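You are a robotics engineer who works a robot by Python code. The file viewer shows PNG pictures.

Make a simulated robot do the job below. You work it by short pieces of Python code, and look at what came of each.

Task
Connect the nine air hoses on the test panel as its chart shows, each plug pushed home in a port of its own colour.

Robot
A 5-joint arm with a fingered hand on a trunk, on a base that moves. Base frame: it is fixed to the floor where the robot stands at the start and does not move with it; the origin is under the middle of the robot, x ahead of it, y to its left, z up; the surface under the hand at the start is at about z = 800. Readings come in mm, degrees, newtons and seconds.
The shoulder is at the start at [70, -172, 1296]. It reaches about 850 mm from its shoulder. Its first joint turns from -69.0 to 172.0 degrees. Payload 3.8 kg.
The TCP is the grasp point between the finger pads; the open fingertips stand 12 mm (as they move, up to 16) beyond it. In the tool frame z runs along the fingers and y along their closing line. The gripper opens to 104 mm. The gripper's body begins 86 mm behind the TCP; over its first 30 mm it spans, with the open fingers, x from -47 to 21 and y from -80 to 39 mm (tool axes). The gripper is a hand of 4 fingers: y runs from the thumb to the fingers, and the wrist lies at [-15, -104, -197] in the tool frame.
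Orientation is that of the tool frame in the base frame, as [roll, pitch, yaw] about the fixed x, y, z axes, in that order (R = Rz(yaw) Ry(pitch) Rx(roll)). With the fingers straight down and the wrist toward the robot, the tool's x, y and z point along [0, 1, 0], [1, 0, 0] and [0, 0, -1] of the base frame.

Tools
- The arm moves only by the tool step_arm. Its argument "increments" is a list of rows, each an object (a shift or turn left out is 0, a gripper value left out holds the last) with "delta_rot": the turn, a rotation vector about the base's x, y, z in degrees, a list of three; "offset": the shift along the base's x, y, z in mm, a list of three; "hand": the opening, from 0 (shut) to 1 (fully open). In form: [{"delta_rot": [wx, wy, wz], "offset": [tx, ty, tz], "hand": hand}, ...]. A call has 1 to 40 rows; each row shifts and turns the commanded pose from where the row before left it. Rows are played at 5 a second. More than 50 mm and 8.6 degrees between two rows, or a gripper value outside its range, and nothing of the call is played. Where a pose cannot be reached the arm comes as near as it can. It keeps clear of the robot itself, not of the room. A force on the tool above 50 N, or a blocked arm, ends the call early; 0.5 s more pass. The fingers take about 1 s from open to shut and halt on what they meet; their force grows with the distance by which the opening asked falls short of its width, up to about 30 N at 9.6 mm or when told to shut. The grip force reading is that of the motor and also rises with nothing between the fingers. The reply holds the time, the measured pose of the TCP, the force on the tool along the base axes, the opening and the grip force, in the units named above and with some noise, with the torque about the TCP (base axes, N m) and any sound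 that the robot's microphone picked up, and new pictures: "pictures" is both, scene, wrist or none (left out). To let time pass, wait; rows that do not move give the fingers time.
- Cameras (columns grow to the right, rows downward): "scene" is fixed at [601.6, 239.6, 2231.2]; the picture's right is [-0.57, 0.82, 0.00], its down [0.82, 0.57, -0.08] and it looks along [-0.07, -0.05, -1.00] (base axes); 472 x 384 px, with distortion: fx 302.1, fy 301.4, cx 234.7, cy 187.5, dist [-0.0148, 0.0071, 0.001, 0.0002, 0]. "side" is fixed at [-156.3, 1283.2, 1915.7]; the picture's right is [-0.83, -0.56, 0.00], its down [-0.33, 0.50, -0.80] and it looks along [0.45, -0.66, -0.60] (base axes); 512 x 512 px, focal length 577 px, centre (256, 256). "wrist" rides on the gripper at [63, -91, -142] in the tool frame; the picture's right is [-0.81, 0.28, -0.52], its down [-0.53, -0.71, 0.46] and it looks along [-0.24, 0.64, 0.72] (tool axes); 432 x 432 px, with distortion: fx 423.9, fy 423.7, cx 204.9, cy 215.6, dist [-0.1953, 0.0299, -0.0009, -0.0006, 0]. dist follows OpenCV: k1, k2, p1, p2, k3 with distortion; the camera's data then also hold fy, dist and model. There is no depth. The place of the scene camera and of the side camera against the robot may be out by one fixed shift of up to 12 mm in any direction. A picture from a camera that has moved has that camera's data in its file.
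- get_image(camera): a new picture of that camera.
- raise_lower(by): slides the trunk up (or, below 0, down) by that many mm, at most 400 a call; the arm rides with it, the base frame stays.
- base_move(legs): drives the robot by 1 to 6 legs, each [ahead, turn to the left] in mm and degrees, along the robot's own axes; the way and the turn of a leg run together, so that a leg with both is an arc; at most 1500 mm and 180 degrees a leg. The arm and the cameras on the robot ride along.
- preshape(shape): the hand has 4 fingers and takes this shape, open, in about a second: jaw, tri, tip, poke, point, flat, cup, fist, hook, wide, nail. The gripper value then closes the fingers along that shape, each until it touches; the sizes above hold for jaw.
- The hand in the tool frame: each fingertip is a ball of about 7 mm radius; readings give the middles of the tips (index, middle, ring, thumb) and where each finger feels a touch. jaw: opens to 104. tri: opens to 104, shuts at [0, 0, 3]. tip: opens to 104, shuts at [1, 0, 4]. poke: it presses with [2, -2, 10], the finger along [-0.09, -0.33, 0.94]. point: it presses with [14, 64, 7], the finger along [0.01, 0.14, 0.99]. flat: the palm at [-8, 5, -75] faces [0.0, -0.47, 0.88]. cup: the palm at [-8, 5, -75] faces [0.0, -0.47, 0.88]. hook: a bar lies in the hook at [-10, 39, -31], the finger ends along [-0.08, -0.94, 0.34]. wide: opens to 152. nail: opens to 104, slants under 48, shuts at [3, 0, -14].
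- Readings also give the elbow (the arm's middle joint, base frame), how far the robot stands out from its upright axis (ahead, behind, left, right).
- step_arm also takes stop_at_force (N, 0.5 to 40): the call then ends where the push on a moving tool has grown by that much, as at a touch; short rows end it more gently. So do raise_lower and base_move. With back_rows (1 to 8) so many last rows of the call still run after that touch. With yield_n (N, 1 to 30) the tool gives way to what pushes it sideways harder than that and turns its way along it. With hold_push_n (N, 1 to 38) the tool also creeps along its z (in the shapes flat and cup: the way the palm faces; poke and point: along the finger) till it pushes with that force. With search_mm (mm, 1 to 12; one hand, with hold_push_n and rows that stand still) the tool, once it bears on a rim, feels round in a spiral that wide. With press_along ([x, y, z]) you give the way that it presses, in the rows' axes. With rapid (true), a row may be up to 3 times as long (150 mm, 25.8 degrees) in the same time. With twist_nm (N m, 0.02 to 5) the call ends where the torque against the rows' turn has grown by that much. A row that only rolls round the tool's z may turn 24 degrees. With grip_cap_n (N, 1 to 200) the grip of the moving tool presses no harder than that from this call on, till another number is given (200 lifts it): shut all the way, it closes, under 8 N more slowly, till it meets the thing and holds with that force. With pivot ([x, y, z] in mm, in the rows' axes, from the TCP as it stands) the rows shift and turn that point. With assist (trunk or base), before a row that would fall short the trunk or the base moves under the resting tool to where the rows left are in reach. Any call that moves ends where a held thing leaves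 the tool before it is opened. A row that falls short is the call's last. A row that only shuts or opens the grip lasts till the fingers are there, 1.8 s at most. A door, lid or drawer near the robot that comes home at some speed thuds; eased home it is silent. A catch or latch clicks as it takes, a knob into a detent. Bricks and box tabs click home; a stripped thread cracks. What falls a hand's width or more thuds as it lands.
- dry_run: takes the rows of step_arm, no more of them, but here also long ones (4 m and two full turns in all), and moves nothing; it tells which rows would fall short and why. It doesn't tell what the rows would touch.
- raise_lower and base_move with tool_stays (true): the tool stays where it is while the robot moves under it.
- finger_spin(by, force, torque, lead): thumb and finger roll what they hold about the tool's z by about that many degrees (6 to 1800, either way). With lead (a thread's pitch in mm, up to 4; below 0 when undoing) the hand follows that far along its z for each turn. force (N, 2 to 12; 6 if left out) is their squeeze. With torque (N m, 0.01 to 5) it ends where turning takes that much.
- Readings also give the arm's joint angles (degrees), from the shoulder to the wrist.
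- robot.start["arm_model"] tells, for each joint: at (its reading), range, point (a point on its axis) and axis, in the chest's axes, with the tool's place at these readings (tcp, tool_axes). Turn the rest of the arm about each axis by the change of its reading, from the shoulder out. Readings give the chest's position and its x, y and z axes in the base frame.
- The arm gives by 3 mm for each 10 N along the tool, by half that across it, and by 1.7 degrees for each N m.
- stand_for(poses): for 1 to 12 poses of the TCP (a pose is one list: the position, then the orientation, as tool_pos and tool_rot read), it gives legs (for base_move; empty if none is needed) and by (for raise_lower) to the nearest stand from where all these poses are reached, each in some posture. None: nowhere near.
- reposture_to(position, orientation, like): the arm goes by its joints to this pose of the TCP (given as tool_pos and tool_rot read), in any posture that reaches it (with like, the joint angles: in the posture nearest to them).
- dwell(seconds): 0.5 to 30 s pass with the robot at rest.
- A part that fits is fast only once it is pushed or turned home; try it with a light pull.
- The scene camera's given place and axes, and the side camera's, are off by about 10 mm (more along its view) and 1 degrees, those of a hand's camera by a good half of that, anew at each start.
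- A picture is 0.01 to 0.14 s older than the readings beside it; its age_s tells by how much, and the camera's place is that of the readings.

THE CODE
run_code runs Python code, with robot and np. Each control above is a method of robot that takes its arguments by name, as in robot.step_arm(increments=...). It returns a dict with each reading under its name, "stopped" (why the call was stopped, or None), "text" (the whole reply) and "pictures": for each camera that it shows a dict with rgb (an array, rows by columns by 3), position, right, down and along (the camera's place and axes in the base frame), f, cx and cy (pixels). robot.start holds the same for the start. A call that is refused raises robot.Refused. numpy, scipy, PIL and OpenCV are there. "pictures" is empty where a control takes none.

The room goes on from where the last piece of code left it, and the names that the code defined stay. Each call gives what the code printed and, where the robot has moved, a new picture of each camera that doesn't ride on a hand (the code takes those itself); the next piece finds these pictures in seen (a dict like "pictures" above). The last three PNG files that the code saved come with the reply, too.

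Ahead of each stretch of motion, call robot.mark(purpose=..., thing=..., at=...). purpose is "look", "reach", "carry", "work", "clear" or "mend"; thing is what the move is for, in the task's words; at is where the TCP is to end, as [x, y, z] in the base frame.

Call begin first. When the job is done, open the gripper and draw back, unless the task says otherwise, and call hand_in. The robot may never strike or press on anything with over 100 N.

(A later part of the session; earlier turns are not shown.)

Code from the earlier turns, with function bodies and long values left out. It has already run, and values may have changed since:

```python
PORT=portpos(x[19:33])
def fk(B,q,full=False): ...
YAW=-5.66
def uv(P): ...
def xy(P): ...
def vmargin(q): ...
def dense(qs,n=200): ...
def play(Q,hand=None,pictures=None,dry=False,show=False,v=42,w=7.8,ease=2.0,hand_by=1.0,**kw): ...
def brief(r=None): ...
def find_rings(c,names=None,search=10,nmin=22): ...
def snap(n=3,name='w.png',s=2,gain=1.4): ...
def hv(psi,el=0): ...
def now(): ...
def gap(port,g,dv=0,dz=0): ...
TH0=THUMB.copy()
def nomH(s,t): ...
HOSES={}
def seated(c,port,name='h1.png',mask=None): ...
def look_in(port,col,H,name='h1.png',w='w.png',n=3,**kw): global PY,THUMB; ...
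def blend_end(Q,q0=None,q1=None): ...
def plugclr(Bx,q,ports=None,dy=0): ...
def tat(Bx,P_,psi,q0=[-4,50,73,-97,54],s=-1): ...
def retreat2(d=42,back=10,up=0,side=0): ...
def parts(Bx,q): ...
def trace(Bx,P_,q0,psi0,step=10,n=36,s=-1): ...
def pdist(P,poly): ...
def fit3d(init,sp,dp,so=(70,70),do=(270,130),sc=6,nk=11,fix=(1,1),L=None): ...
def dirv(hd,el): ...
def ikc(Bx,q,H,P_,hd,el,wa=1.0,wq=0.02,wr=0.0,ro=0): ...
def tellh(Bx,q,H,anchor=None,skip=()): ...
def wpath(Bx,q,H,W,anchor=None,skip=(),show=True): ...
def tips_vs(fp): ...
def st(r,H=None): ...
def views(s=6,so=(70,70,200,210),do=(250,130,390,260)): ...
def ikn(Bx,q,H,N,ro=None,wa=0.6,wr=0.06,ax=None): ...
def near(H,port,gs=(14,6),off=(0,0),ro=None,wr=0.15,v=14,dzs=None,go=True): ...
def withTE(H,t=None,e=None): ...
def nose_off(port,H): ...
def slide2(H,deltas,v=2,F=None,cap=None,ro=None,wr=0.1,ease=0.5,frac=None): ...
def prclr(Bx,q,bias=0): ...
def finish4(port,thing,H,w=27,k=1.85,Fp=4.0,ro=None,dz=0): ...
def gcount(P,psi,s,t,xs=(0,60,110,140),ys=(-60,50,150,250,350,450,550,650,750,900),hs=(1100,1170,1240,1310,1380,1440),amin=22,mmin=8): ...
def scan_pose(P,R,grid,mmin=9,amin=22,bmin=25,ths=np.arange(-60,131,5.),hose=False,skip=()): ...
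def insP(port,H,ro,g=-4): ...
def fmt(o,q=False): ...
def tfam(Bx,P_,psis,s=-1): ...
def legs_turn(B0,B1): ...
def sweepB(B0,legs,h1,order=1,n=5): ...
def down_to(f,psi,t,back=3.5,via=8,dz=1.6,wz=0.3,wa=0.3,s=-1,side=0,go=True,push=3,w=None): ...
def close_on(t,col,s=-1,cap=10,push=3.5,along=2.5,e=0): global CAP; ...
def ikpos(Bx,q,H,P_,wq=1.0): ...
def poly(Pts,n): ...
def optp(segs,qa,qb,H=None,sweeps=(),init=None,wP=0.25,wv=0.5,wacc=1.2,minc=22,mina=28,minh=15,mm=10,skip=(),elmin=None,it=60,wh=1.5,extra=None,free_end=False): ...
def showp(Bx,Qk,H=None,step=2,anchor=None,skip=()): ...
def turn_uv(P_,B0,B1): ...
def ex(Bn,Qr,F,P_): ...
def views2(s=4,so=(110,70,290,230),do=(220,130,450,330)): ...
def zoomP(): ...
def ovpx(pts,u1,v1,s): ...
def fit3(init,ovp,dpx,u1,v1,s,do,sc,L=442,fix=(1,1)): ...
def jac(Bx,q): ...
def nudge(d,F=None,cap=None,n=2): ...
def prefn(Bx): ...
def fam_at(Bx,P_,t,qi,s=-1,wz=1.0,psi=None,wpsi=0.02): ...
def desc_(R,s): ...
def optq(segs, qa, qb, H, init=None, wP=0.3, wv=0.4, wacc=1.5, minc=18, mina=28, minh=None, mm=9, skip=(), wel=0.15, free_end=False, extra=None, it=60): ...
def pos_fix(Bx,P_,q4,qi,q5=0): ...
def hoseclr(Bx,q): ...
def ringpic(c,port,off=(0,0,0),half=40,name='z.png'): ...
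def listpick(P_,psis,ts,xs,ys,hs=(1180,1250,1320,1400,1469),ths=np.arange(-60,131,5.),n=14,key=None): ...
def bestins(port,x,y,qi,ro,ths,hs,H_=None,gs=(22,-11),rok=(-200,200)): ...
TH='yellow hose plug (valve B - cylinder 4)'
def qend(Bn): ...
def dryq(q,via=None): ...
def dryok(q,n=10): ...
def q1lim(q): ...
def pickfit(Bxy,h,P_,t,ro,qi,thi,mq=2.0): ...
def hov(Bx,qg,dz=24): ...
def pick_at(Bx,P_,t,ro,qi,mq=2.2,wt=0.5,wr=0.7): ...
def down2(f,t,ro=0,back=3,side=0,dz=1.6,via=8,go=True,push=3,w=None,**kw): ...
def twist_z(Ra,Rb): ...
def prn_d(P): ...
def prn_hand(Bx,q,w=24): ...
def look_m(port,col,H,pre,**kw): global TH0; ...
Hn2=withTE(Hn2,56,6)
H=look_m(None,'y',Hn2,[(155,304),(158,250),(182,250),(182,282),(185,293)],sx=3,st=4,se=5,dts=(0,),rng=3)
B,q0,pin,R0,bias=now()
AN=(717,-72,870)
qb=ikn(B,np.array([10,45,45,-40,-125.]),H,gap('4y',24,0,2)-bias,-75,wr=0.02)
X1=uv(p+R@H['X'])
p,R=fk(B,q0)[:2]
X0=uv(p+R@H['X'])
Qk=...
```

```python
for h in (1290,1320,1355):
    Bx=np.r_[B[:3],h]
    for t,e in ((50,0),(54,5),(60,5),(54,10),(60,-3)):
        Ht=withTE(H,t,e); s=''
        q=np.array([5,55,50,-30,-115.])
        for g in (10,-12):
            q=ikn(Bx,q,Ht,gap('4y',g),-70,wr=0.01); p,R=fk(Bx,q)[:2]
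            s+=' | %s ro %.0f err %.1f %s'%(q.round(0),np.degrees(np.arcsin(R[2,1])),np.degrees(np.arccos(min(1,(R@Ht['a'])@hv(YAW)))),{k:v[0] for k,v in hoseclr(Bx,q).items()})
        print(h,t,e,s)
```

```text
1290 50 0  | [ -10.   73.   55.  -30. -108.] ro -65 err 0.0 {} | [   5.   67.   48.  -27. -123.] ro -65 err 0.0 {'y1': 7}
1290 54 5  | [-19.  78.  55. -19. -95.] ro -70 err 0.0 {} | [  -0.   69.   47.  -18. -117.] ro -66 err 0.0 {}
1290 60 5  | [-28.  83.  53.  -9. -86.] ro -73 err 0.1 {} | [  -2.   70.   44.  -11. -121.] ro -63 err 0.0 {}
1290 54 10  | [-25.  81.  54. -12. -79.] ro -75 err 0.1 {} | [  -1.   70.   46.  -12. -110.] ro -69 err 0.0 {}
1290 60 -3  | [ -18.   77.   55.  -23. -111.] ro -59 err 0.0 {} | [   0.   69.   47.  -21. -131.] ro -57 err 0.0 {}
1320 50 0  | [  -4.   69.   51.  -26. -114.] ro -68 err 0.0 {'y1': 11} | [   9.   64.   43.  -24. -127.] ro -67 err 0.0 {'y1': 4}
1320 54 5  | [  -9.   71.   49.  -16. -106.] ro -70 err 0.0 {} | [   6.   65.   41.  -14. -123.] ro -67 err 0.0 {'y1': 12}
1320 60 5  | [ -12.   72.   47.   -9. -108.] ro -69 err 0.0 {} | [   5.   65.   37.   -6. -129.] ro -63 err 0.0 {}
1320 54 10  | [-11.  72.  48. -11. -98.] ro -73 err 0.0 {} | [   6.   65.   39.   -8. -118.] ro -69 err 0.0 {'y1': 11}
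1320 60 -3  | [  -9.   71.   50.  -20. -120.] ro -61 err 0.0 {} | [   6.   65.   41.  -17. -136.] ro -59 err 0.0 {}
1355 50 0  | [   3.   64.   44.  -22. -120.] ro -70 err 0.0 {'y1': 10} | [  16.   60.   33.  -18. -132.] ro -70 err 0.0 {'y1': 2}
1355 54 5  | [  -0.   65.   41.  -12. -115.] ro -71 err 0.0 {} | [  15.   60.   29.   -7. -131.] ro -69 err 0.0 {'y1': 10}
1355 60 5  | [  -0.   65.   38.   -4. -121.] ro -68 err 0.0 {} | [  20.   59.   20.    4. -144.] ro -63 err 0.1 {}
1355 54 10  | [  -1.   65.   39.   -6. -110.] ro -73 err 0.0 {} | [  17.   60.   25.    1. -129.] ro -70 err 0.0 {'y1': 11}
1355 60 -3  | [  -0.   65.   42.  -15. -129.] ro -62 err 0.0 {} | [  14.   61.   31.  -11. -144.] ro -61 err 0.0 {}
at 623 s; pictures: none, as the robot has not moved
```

```python
robot.mark(purpose='carry',thing=TH,at=[float(v) for v in (fk(B,qb)[0]+xy([33,0,0])).round(0)])
K=Qk.copy(); K[1]=[-46,55,86,20,-29]; K[2]=[-51,62,100,-1,-30]
for q in K[:4]: print(tellh(B,q,H))
r=play(dense(list(K[:11]),200),v=32,grip_cap_n=13); brief(); st(r,H)
H2=look_in(None,'y',H,sx=3,st=6,se=7,dts=(0,),rng=3.6)
views(s=6,so=(110,110,230,210),do=(250,130,340,270))
```

```text
[515.  56. 808.] hd -6 el 2 roll 0 q [-40.  47.  74.  34. -29.] [0, 83, 66] {'table_hand': 12, 'printer_hand': 28}
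[518.  59. 826.] hd -2 el -3 roll -9 q [-46.  55.  86.  20. -29.] [1, 115, 56] {'table_hand': 28, 'printer_hand': 22}
[516.  73. 841.] hd -1 el -8 roll -22 q [-51.  62. 100.  -1. -30.] [15, 138, 52] {'printer_hand': 28}
[512.  77. 873.] hd -4 el -11 roll -38 q [-54.  69. 115. -28. -32.] [24, 186, 43] {}
t 627.0 tcp uv [ 526.   -70.5 1026.7] B [ 141.6  414.3   10.7 1354.9] q [-56.   86.1 119.6 -85.9 -40.1] F uv [0.2 1.1 0.1] w 5.6 gf 5.9 bias [-0.6  1.7 -1.1] [0.1 0.  0.1] stopped None
t 627.0 F [0.3, 1.1, 0.1] w 5.6 gf 5.9 tips [1.0, 11.6, 5.2] [-0.7, -11.4, 3.1] touch [[0.6, 7.7, 4.3], None, None, [0.4, -6.2, 3.2]] z 1027.5 [0.1 0.7]
in hand [ 0.24  0.6   5.49 55.22  8.17] sd [0.43 0.53 0.92 0.55 1.11] 50 52 0.25
rings {'2b': ([-0.1, -0.1], 11.68, 48), '4y': ([-0.7, 0.3], 12.46, 38)}
plug centre from the tips middle: along 1.1, outward 0.8; tips apart 23.2 w 5.6 gf 5.9 [[0.6, 7.7, 4.3], None, None, [0.4, -6.2, 3.2]]
   e from the tips -1.9
at 627 s; pictures: scene, side, h1.png, sd.png, sc.png
```

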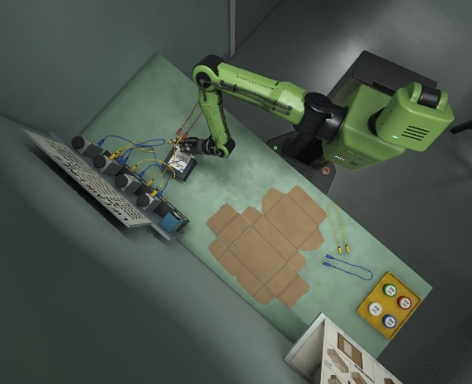

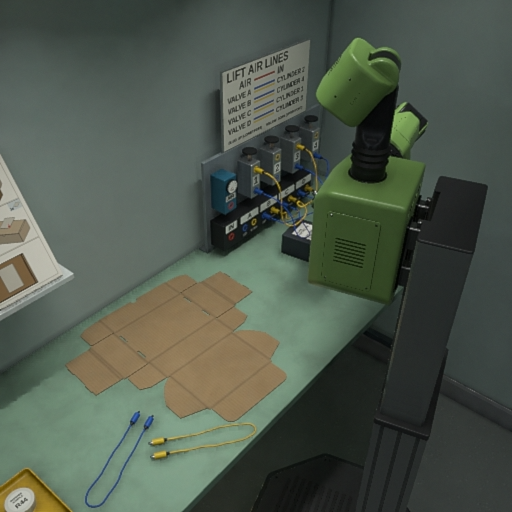

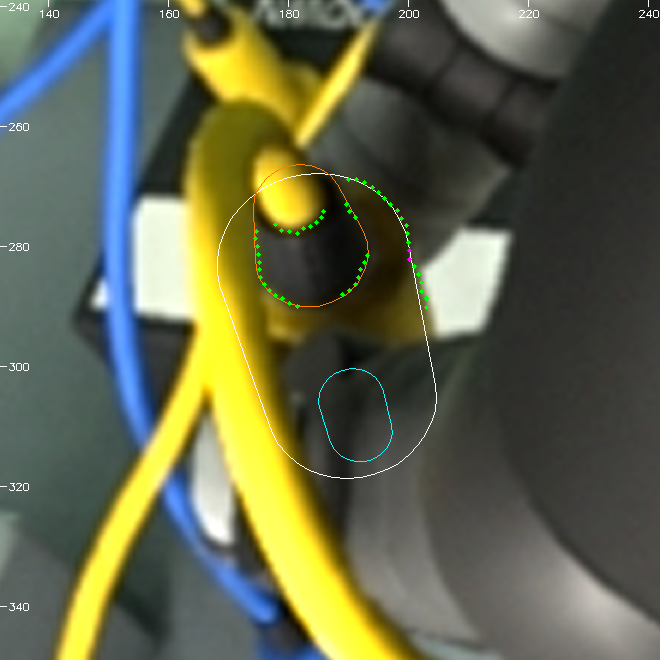

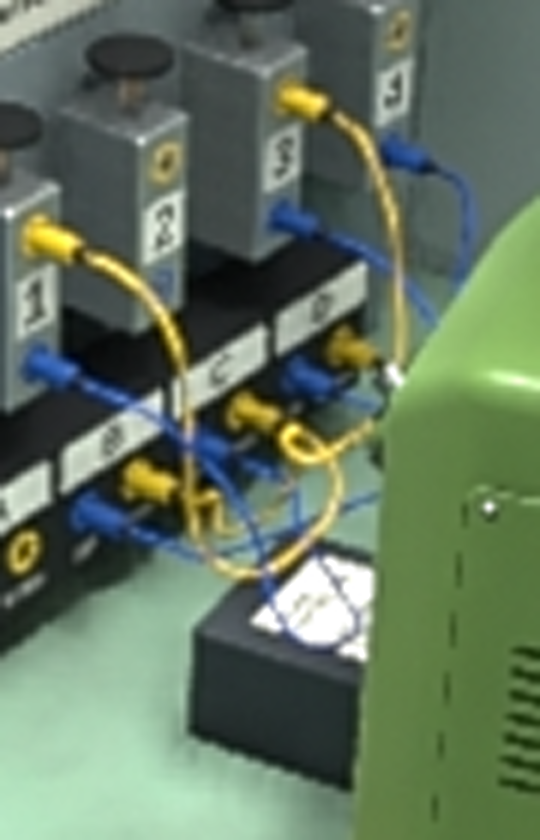

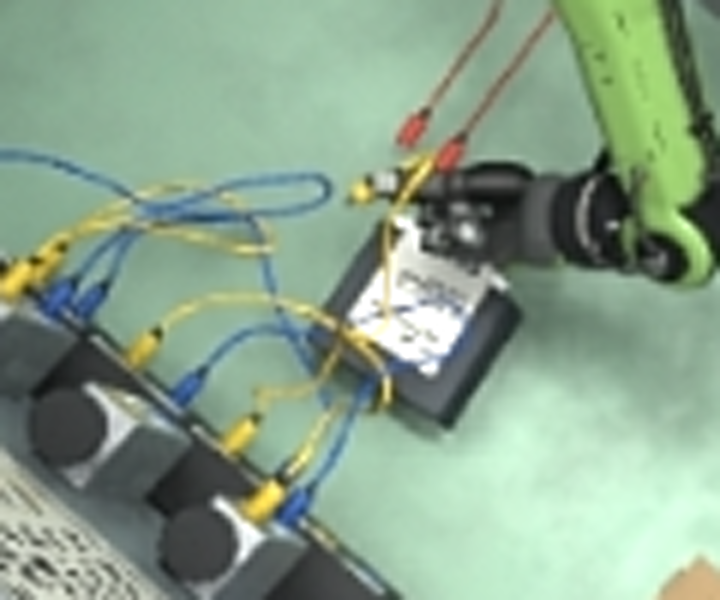

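View /workdir/runs/start0/w.png

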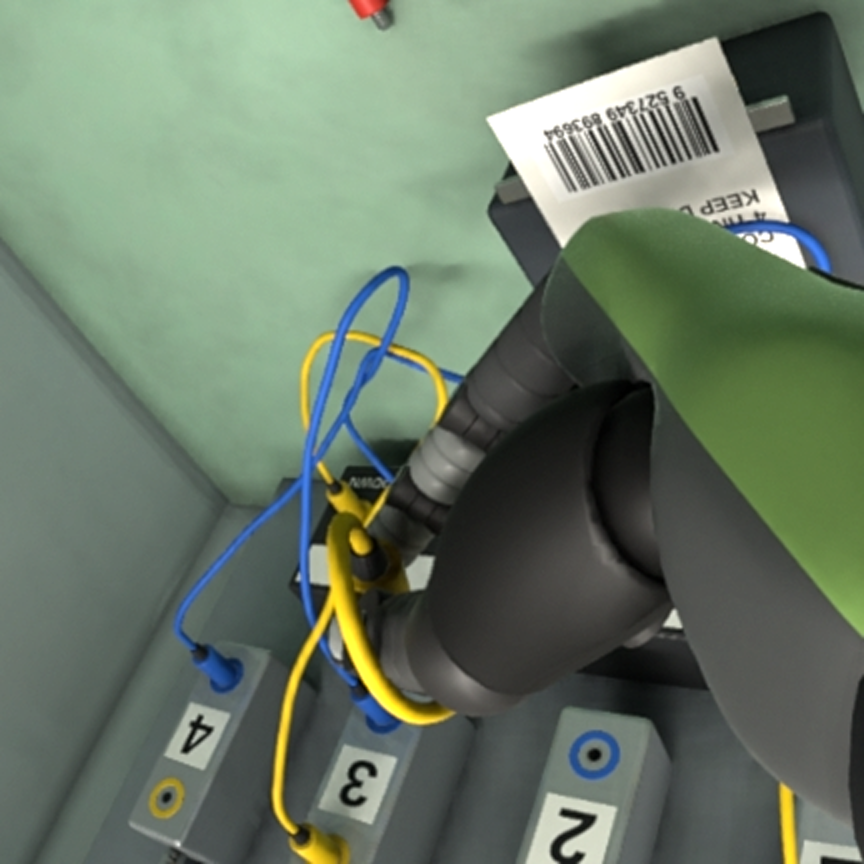

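```python
import time, inspect
B,q0,pin,R,bias=now()
print(B,np.round(q0,1))
tellh(B,q0,H2,PORT['By'])
import dis
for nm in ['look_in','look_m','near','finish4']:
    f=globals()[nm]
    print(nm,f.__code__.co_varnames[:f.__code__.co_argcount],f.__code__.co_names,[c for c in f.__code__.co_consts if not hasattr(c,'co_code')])
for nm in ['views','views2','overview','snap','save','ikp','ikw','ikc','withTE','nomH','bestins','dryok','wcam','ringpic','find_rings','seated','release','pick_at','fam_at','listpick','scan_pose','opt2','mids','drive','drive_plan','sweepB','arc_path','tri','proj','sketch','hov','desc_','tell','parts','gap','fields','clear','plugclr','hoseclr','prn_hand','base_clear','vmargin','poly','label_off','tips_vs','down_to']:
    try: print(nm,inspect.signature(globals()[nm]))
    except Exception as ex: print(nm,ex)
views()
```

```text
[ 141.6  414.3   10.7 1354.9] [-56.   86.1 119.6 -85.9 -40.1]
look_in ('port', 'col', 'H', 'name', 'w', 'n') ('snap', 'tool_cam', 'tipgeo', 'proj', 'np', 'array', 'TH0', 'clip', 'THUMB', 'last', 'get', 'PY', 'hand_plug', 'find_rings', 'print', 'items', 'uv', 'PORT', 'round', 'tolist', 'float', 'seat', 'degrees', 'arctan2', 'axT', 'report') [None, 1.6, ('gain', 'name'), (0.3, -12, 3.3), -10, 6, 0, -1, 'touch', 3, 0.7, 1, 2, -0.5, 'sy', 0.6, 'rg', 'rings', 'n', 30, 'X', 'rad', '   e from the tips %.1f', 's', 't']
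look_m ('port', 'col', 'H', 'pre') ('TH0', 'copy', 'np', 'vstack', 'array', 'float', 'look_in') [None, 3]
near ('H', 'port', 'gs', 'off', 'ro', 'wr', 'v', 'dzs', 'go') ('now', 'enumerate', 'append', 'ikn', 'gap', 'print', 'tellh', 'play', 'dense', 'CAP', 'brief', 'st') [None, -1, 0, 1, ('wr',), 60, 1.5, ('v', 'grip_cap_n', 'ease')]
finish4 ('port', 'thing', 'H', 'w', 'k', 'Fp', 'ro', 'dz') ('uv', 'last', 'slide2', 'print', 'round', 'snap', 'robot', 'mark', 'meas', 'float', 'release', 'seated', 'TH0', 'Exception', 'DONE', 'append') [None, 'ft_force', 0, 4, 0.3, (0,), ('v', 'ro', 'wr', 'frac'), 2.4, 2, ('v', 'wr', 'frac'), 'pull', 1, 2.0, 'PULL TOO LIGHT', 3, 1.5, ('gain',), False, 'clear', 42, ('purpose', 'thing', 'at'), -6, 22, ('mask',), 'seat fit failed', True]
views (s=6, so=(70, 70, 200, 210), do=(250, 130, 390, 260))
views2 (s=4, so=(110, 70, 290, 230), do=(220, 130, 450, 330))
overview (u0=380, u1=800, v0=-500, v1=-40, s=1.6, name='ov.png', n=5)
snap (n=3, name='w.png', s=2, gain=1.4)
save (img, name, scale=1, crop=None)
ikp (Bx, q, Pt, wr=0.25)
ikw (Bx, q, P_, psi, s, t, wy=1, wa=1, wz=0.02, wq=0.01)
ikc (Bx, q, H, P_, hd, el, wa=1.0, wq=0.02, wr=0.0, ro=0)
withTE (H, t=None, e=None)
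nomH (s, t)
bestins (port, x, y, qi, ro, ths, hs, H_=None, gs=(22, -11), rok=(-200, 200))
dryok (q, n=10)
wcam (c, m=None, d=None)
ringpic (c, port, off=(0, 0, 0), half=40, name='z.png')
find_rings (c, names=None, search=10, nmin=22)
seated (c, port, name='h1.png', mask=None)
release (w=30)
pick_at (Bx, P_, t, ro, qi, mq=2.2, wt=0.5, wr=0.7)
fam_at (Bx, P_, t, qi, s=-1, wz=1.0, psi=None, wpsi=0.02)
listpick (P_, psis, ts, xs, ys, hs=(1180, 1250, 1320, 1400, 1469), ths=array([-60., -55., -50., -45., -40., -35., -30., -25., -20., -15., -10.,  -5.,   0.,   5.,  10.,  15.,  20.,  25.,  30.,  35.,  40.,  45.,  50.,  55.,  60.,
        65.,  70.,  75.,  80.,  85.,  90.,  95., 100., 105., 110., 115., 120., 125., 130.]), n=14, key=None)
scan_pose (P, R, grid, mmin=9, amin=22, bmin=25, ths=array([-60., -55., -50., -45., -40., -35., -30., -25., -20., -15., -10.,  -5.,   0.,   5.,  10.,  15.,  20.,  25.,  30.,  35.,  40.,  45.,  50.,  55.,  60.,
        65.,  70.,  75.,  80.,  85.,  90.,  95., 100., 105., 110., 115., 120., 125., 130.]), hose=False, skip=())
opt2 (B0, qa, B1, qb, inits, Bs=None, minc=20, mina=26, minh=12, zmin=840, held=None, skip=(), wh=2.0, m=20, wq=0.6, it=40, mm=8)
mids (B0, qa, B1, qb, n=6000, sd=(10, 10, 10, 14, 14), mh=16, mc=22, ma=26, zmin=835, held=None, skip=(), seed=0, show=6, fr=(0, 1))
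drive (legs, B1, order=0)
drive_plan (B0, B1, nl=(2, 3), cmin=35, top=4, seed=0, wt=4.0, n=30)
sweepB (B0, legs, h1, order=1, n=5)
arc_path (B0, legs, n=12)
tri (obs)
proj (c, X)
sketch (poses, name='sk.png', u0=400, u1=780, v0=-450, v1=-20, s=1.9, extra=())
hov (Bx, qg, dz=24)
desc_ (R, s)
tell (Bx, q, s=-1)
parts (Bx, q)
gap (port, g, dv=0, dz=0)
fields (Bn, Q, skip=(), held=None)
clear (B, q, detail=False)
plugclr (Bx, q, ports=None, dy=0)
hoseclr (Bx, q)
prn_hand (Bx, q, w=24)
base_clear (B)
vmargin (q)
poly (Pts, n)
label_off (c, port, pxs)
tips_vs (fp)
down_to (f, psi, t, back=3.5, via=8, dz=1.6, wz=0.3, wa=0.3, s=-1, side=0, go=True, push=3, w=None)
at 627 s; pictures: sd.png, sc.png
```

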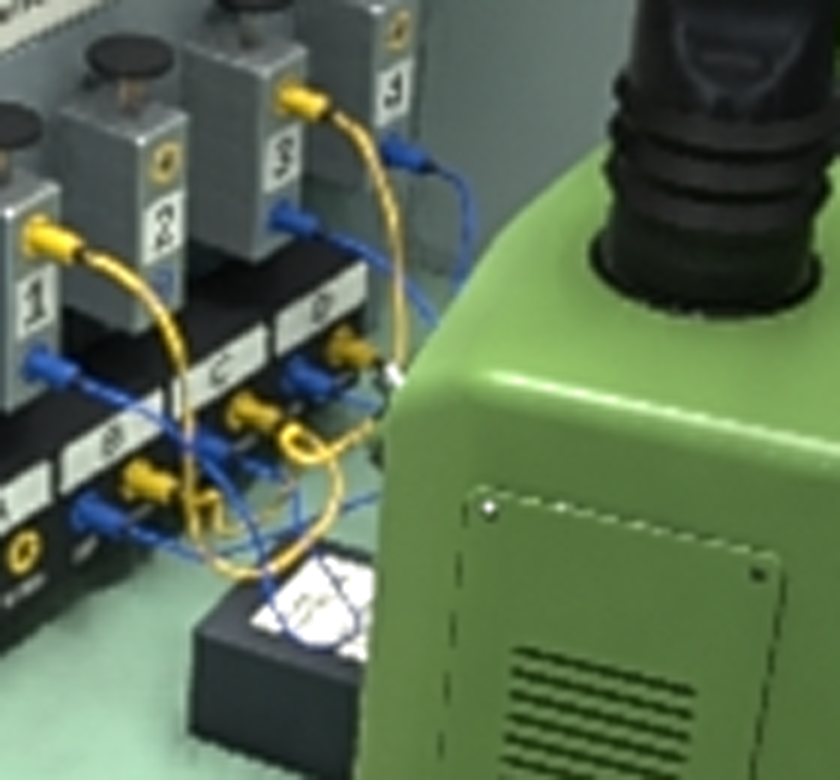

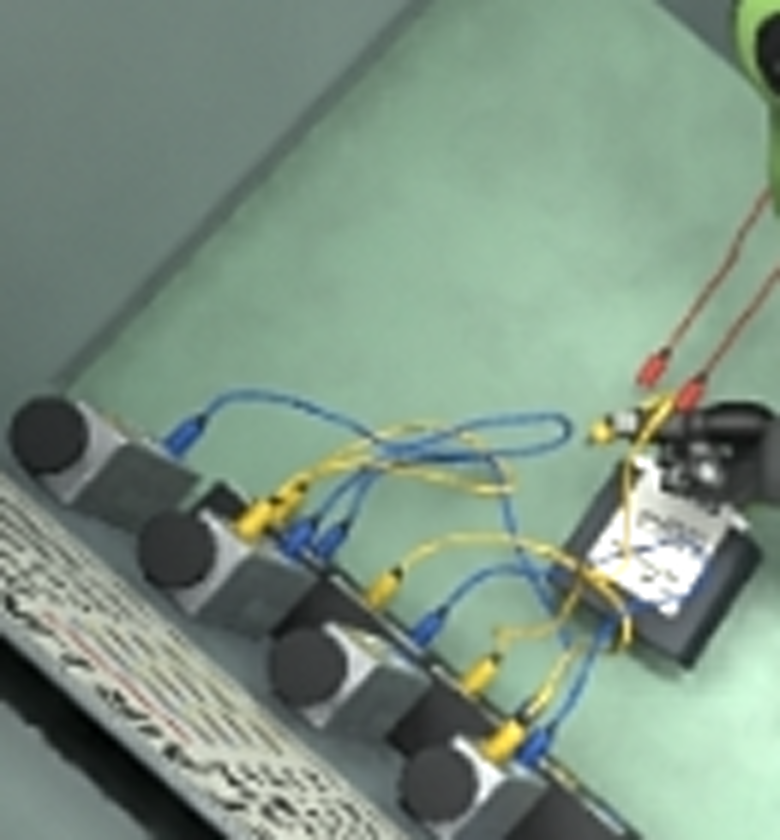

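```python
Hm=dict(H2); Hm['X']=(H['X']+H2['X'])/2
Hm=withTE(Hm,t=55,e=7)
print(Hm)
qb2=ikn(B,np.array([5,55,50,-30,-115.]),Hm,gap('4y',24),ro=-70)
print(np.round(qb2,1)); print(tellh(B,qb2,Hm,PORT['By']))
for g in (12,0,-11):
    qq=ikn(B,qb2,Hm,gap('4y',g),ro=-72)
    print(g,np.round(qq,1),tellh(B,qq,Hm,PORT['By']))
Qr=blend_end(Qk[10:].copy(),q0,qb2)
for q in Qr: print(np.round(q,0),tellh(B,q,Hm,PORT['By']))
```

```text
{'s': -1, 'X': array([-0.68,  1.06,  5.98]), 'a': array([-0.57,  0.12,  0.81]), 't': 55, 'e': 7}
[ -11.1   68.8   46.9   -9.9 -101.2]
[ 697. -309. 1063.] hd -0 el -0 roll -75 q [ -11.   69.   47.  -10. -101.] [24, 169, 27] {} L 260 bend 103 az -52
12 [  -3.    65.6   42.2   -8.9 -111.1] [ 709. -309. 1063.] hd -0 el -0 roll -73 q [  -3.   66.   42.   -9. -111.] [12, 156, 19] {} L 257 bend 101 az -55
0 [   5.1   62.8   36.5   -7.  -120.2] [ 721. -309. 1063.] hd -0 el 0 roll -71 q [   5.   63.   37.   -7. -120.] [0, 144, 14] {} L 255 bend 98 az -57
-11 [  13.3   60.4   29.7   -4.2 -128.9] [ 732. -309. 1063.] hd -0 el 0 roll -69 q [  13.   60.   30.   -4. -129.] [-11, 132, 11] {'cyl4_hand': 20} L 254 bend 96 az -59
[-56.  86. 120. -86. -40.] [ 531.  -77. 1028.] hd -21 el -1 roll -82 q [-56.  86. 120. -86. -40.] [100, 210, 85] {} L 285 bend 147 az -7
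[-56.  87. 116. -86. -42.] [ 538. -100. 1038.] hd -23 el 1 roll -78 q [-56.  87. 116. -86. -42.] [105, 197, 85] {} L 280 bend 141 az -17
[-54.  86. 111. -86. -43.] [ 546. -125. 1047.] hd -24 el 3 roll -75 q [-54.  86. 111. -86. -43.] [110, 186, 85] {} L 275 bend 135 az -26
[-52.  85. 106. -84. -46.] [ 555. -150. 1055.] hd -26 el 4 roll -73 q [-52.  85. 106. -84. -46.] [114, 178, 84] {} L 271 bend 128 az -33
[-49.  84. 100. -80. -49.] [ 566. -178. 1060.] hd -27 el 5 roll -71 q [-49.  84. 100. -80. -49.] [118, 174, 73] {} L 267 bend 122 az -39
[-44.  82.  94. -75. -53.] [ 578. -206. 1064.] hd -29 el 6 roll -71 q [-44.  82.  94. -75. -53.] [126, 173, 55] {} L 265 bend 115 az -44
[-39.  80.  87. -69. -58.] [ 593. -234. 1067.] hd -29 el 5 roll -72 q [-39.  80.  87. -69. -58.] [131, 177, 41] {} L 264 bend 109 az -47
[-34.  77.  80. -60. -65.] [ 612. -261. 1067.] hd -27 el 4 roll -73 q [-34.  77.  80. -60. -65.] [113, 172, 31] {} L 264 bend 105 az -50
[-28.  75.  72. -50. -73.] [ 633. -283. 1066.] hd -23 el 2 roll -75 q [-28.  75.  72. -50. -73.] [90, 164, 22] {} L 264 bend 102 az -52
[-23.  73.  64. -38. -81.] [ 656. -300. 1064.] hd -17 el 0 roll -76 q [-23.  73.  64. -38. -81.] [66, 161, 20] {} L 263 bend 101 az -52
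[-17.  71.  55. -24. -91.] [ 679. -308. 1062.] hd -9 el -0 roll -76 q [-17.  71.  55. -24. -91.] [43, 165, 24] {} L 262 bend 102 az -52
[ -11.   69.   47.  -10. -101.] [ 697. -309. 1063.] hd -0 el -0 roll -75 q [ -11.   69.   47.  -10. -101.] [24, 169, 27] {} L 260 bend 103 az -52
at 627 s; pictures: none, as the robot has not moved
```

```python
robot.mark(purpose='carry',thing=TH,at=[float(x) for x in PORT['4y']])
r=play(dense(Qr),v=36,grip_cap_n=13)
brief(r); st()
c=snap()
views()
```

```text
t 630.0 tcp uv [ 691.3 -303.9 1060.6] B [ 141.4  414.2   10.7 1354.8] q [ -10.6   68.5   46.4   -9.2 -101.9] F uv [ 0.9 -0.3  0.6] w 5.3 gf 5.6 bias [-1.1  1.5 -0.6] [ 0.  -0.  -0.3] stopped None
Traceback (most recent call last):
  File "code503", line 3, in <module>
    brief(r); st()
              ~~^^
TypeError: st() missing 1 required positional argument: 'r'
at 630 s; pictures: scene, side
```

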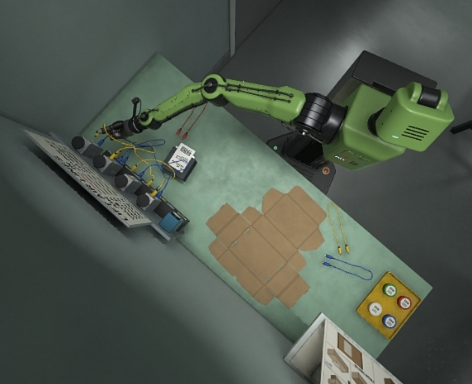

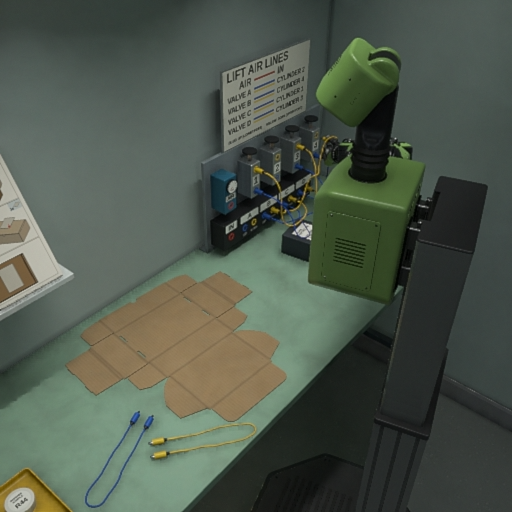

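```python
c=snap()
views(s=7,so=(260,90,380,210),do=(70,90,190,210))
```

```text
at 630 s; pictures: w.png, sd.png, sc.png
```

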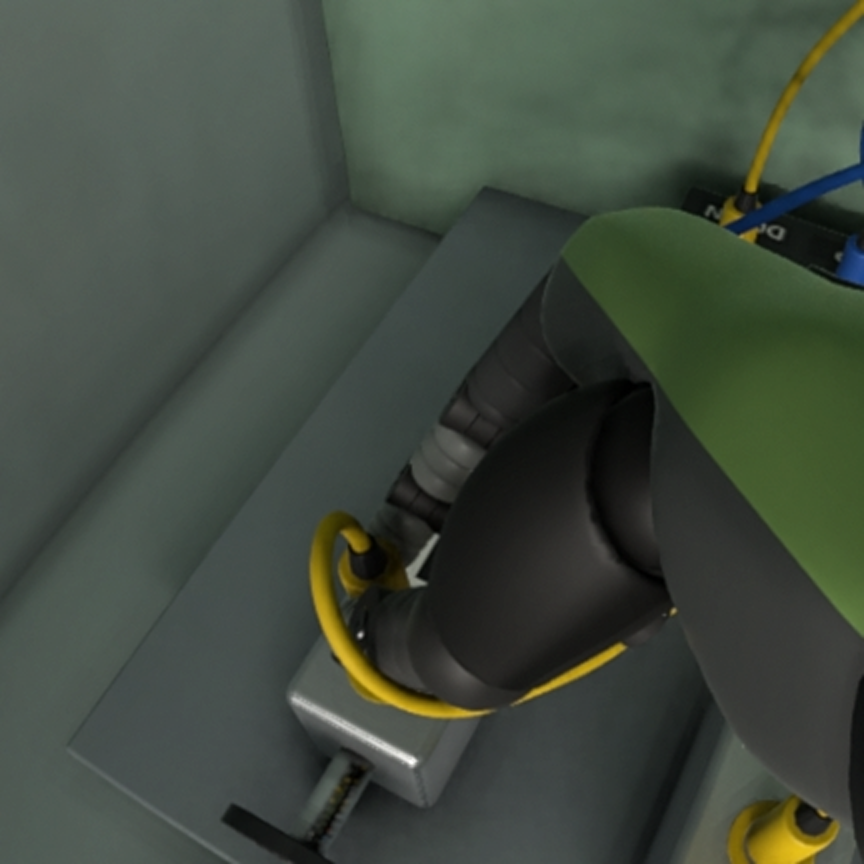

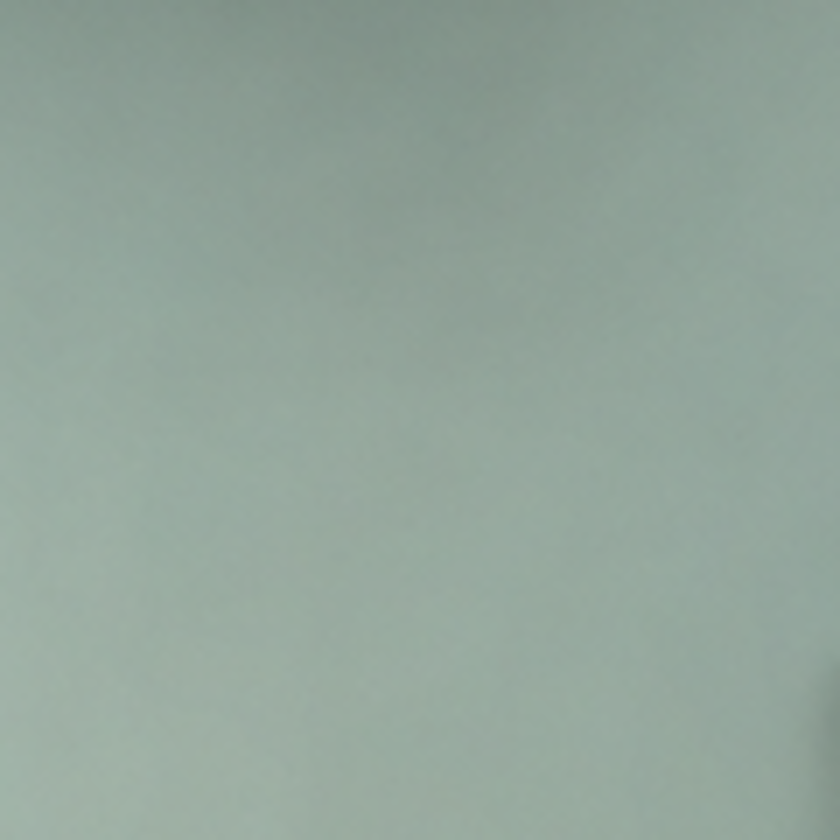

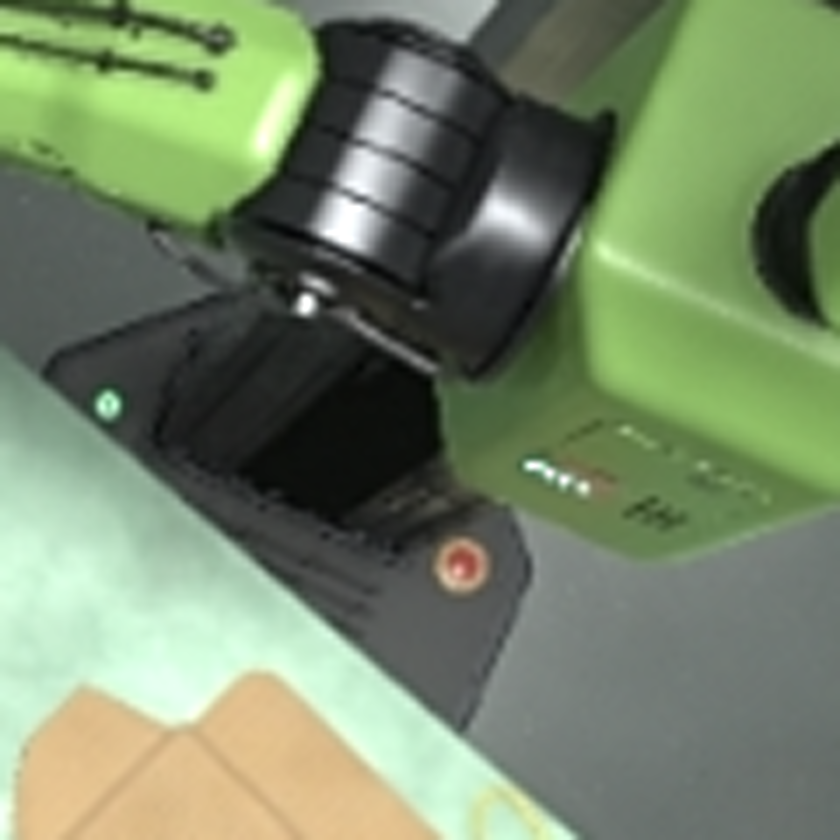

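```python
views(s=7,do=(260,90,380,210),so=(70,90,190,210))
pre=[(150,304),(152,250),(176,250),(174,272),(168,290),(176,300)]
H3=look_m('4y','y',Hm,pre,sx=2,st=4,se=5,dts=(0,),rng=2.4)
print(H3)
```

```text
in hand [-0.3   0.54  4.91 51.74  7.27] sd [0.41 0.5  0.85 0.55 0.99] 56 56 0.24
rings {}
plug centre from the tips middle: along 0.9, outward 0.1; tips apart 23.2 w 5.3 gf 5.6 [[-0.1, 7.7, 5.4], None, None, [-0.3, -6.1, 2.8]]
   e from the tips -1.5
nose-port uv [-26.2   3.3  -1.6] axis off deg [ 3.3 -0.9]
{'s': -1, 'X': array([-0.3 ,  0.54,  4.91]), 'a': array([-0.61,  0.13,  0.78]), 't': np.float64(51.738517003527846), 'e': np.float64(7.2698269917328275)}
at 630 s; pictures: sc.png, w.png, h1.png
```

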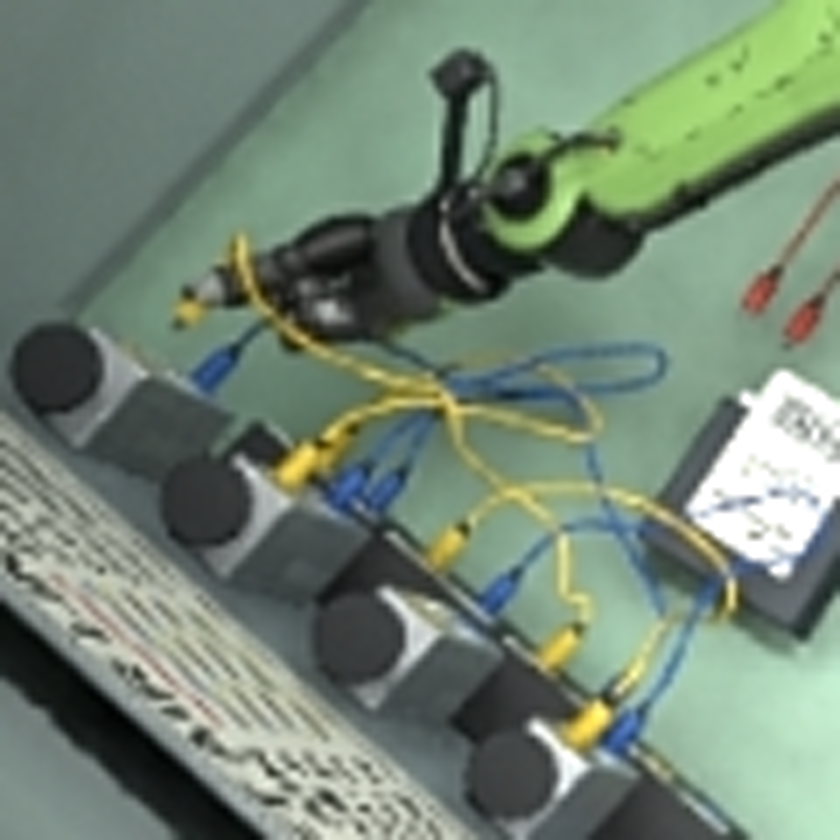

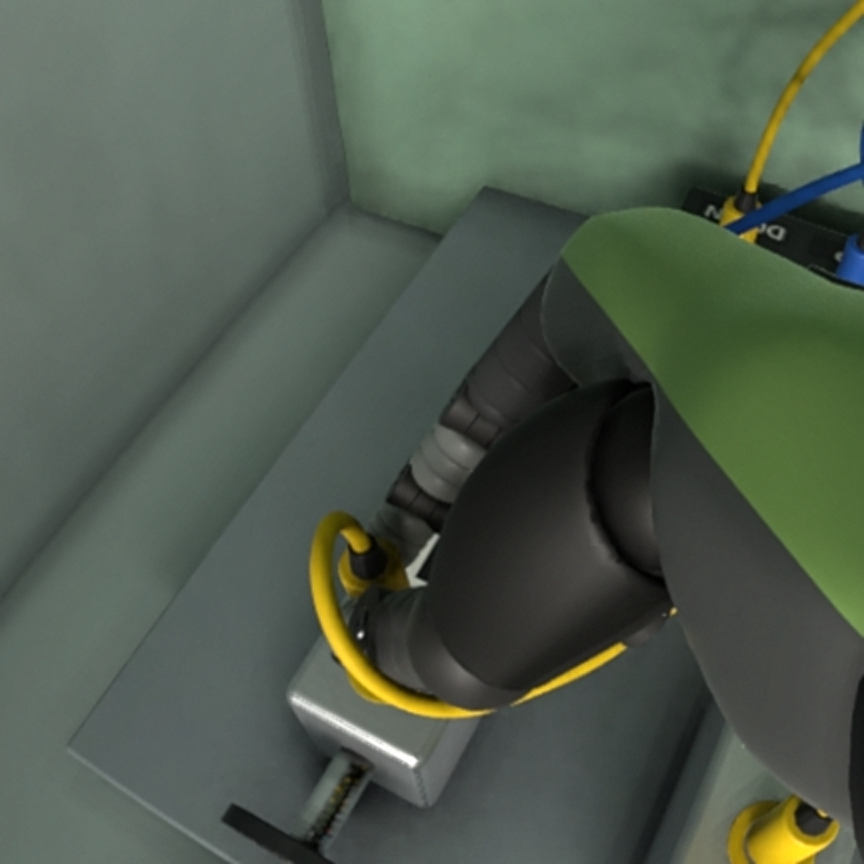

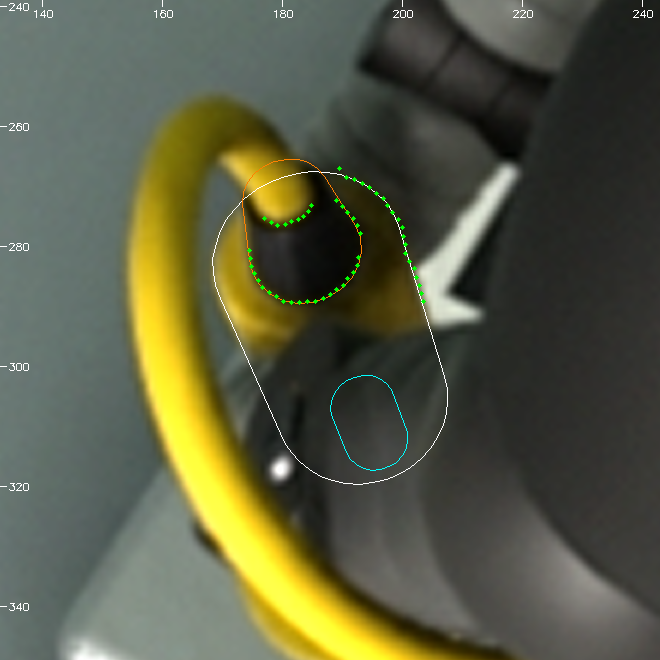

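View /workdir/runs/start0/sc.png

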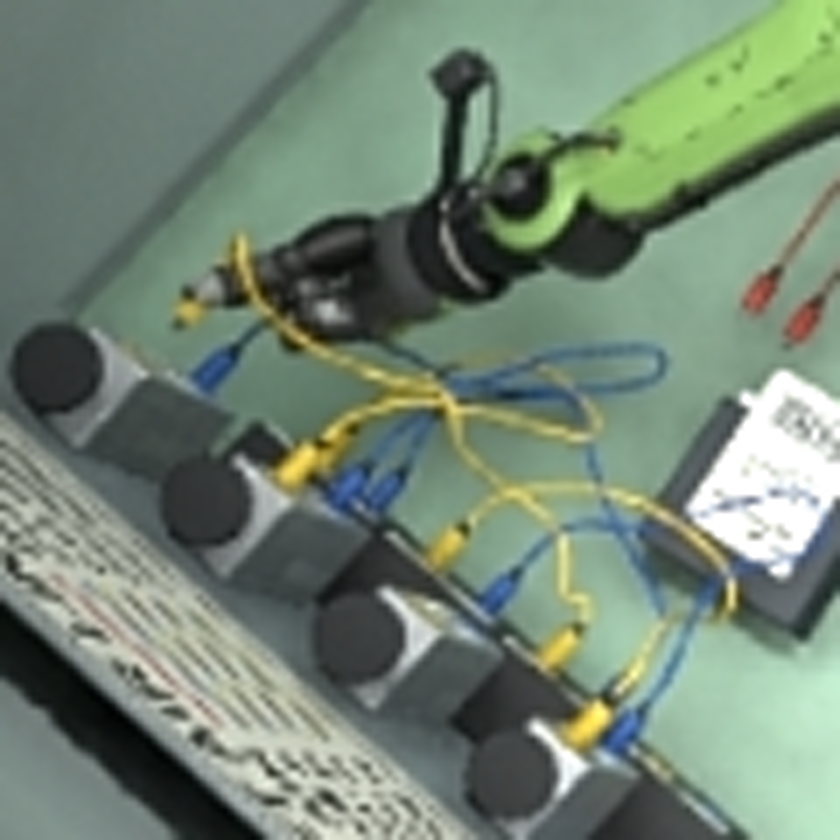

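```python
pre=[(150,330),(150,250),(178,250),(176,266),(164,270),(164,300),(174,304)]
H3=look_m('4y','y',H3,pre,sx=2,st=4,se=5,dts=(0,),rng=2.4)
print(H3)
c=snap(); ringpic(c,'4y',off=(0,-0.7,0.3))
B,q0,pin,R,bias=now()
for g in (13,6,0,-11):
    qq=ikn(B,q0,H3,gap('4y',g),ro=-74)
    print(g,np.round(qq,1));tellh(B,qq,H3,PORT['By'])
```

```text
in hand [-0.47  0.4   4.7  51.    7.03] sd [0.37 0.49 0.83 0.49 0.87] 79 79 0.22
rings {}
plug centre from the tips middle: along 0.9, outward -0.1; tips apart 23.2 w 5.3 gf 5.6 [[-0.1, 7.7, 5.4], None, None, [-0.3, -6.1, 2.8]]
   e from the tips -1.4
nose-port uv [-26.3   3.8  -1.6] axis off deg [ 4.1 -0.9]
{'s': -1, 'X': array([-0.47,  0.4 ,  4.7 ]), 'a': array([-0.62,  0.12,  0.77]), 't': np.float64(50.99650624245224), 'e': np.float64(7.025376463739032)}
13 [  -1.3   65.    43.4  -13.6 -109.3]
6 [   3.    63.5   40.4  -12.7 -114.1]
0 [   6.9   62.3   37.6  -11.6 -118. ]
-11 [  14.4   60.1   31.4   -9.  -125.6]
at 630 s; pictures: h1.png, w.png, z.png
```

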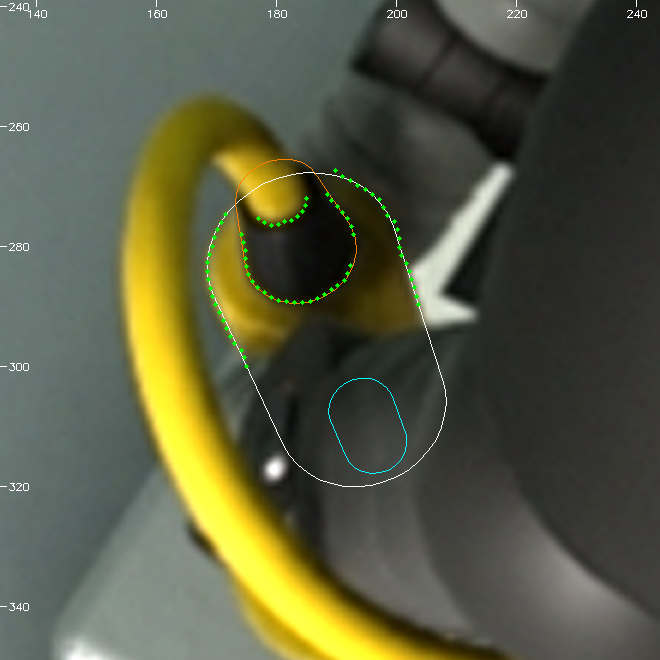

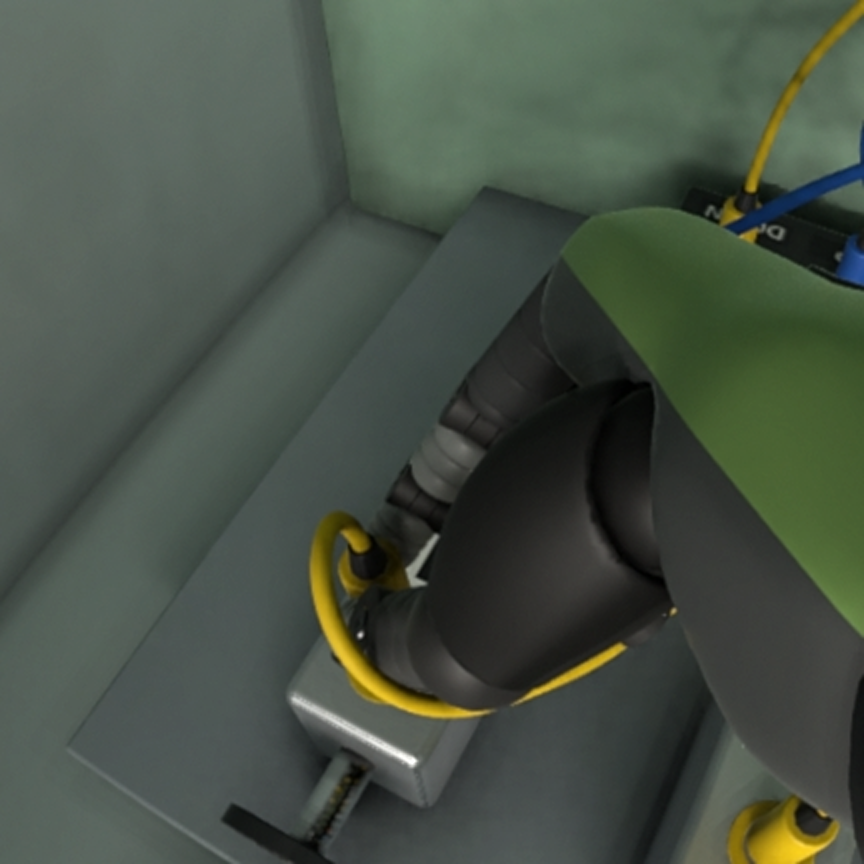

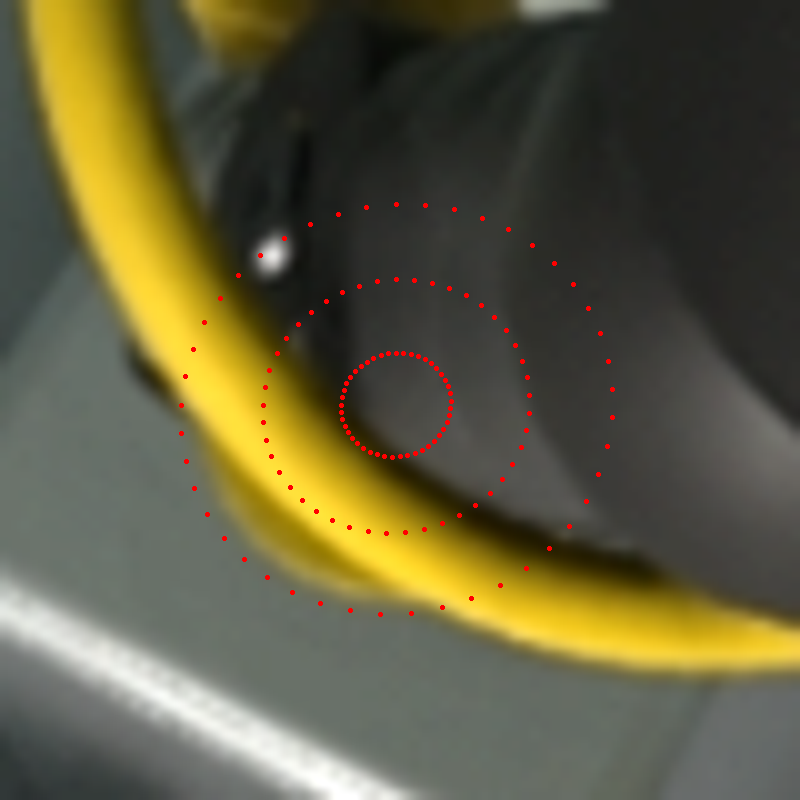

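```python
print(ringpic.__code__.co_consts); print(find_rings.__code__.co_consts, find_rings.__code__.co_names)
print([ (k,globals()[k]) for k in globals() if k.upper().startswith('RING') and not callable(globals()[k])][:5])
try:
    print(seated(c,'3y'))
except Exception as ex: print(ex)
```

```text
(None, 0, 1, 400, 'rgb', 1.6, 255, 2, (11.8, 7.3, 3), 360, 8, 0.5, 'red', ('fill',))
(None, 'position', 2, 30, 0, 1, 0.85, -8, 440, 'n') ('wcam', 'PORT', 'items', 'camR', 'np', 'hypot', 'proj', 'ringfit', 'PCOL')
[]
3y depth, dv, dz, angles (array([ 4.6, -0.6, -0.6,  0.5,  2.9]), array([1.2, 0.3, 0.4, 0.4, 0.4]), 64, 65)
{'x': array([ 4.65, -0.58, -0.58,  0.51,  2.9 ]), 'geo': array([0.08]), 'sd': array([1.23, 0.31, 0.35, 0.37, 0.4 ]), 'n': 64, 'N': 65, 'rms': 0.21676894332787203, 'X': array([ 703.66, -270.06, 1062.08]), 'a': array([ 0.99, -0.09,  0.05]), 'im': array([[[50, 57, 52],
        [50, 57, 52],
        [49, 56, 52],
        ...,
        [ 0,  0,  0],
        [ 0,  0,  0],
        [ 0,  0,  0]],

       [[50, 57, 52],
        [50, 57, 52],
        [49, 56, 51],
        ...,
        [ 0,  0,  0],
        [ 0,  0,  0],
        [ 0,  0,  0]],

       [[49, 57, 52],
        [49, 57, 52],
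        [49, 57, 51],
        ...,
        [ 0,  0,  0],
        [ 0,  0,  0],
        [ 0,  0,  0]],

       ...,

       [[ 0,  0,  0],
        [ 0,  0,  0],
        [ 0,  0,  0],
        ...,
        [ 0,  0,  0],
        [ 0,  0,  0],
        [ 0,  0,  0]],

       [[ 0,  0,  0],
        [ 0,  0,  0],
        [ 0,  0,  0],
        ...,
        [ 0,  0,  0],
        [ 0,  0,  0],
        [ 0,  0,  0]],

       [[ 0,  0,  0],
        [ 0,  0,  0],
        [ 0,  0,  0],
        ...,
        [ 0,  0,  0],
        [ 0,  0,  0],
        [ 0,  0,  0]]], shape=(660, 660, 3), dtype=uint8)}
at 630 s; pictures: h1.png
```

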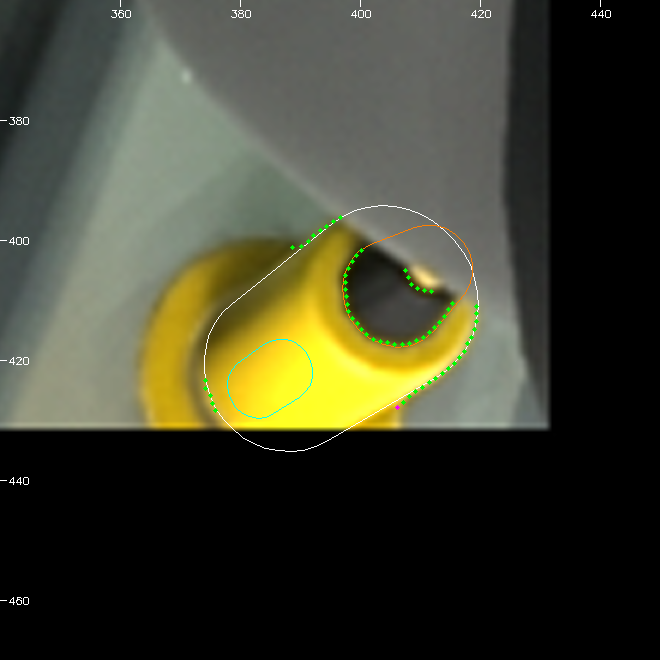

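```python
robot.mark(purpose='work',thing=TH,at=[float(x) for x in PORT['4y']])
near(H3,'4y',(13,6),(-0.3,-0.4),-74,dzs=(0.5,0),wr=0.03)
H4=look_m('4y','y',H3,pre,sx=2,st=4,se=5,dts=(0,),rng=2.4)
print(H4, nose_off('4y',H4))
views(s=8,do=(270,100,370,200),so=(80,100,180,200))
c=snap()
```

```text
[ 709. -310. 1063.] hd 0 el 0 roll -74 q [  -0.   65.   43.  -13. -110.] [12, 147, 12] {}
[ 716. -310. 1063.] hd -0 el 0 roll -73 q [   4.   63.   39.  -12. -115.] [5, 139, 9] {}
t 631.6 tcp uv [ 710.  -307.4 1062.6] B [ 141.6  414.2   10.7 1354.9] q [   3.9   63.3   39.8  -12.9 -114.8] F uv [-0.2  0.6  0. ] w 5.2 gf 5.9 bias [-1.2  1.  -0.1] [-0.   0.1  0.1] stopped None
t 631.6 F [-0.1, 0.6, 0.0] w 5.2 gf 5.9 tips [1.0, 11.6, 5.2] [-0.7, -11.4, 3.1] touch [[0.3, 7.9, 5.0], None, None, [-0.1, -5.5, 2.8]] z 1063.6 [-0.2  0.6]
in hand [-0.34  0.67  4.93 51.35  7.81] sd [0.37 0.49 0.82 0.49 0.83] 82 82 0.22
rings {}
plug centre from the tips middle: along 1.0, outward 0.1; tips apart 23.2 w 5.2 gf 5.9 [[0.3, 7.9, 5.0], None, None, [-0.1, -5.5, 2.8]]
   e from the tips -1.4
nose-port uv [-7.7 -2.   0.3] axis off deg [-1.  -0.8]
{'s': -1, 'X': array([-0.34,  0.67,  4.93]), 'a': array([-0.62,  0.14,  0.77]), 't': np.float64(51.354052992903036), 'e': np.float64(7.813607252620096)} [-6.66 -2.    0.24]
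at 639 s; pictures: scene, side, sd.png, sc.png, w.png
```

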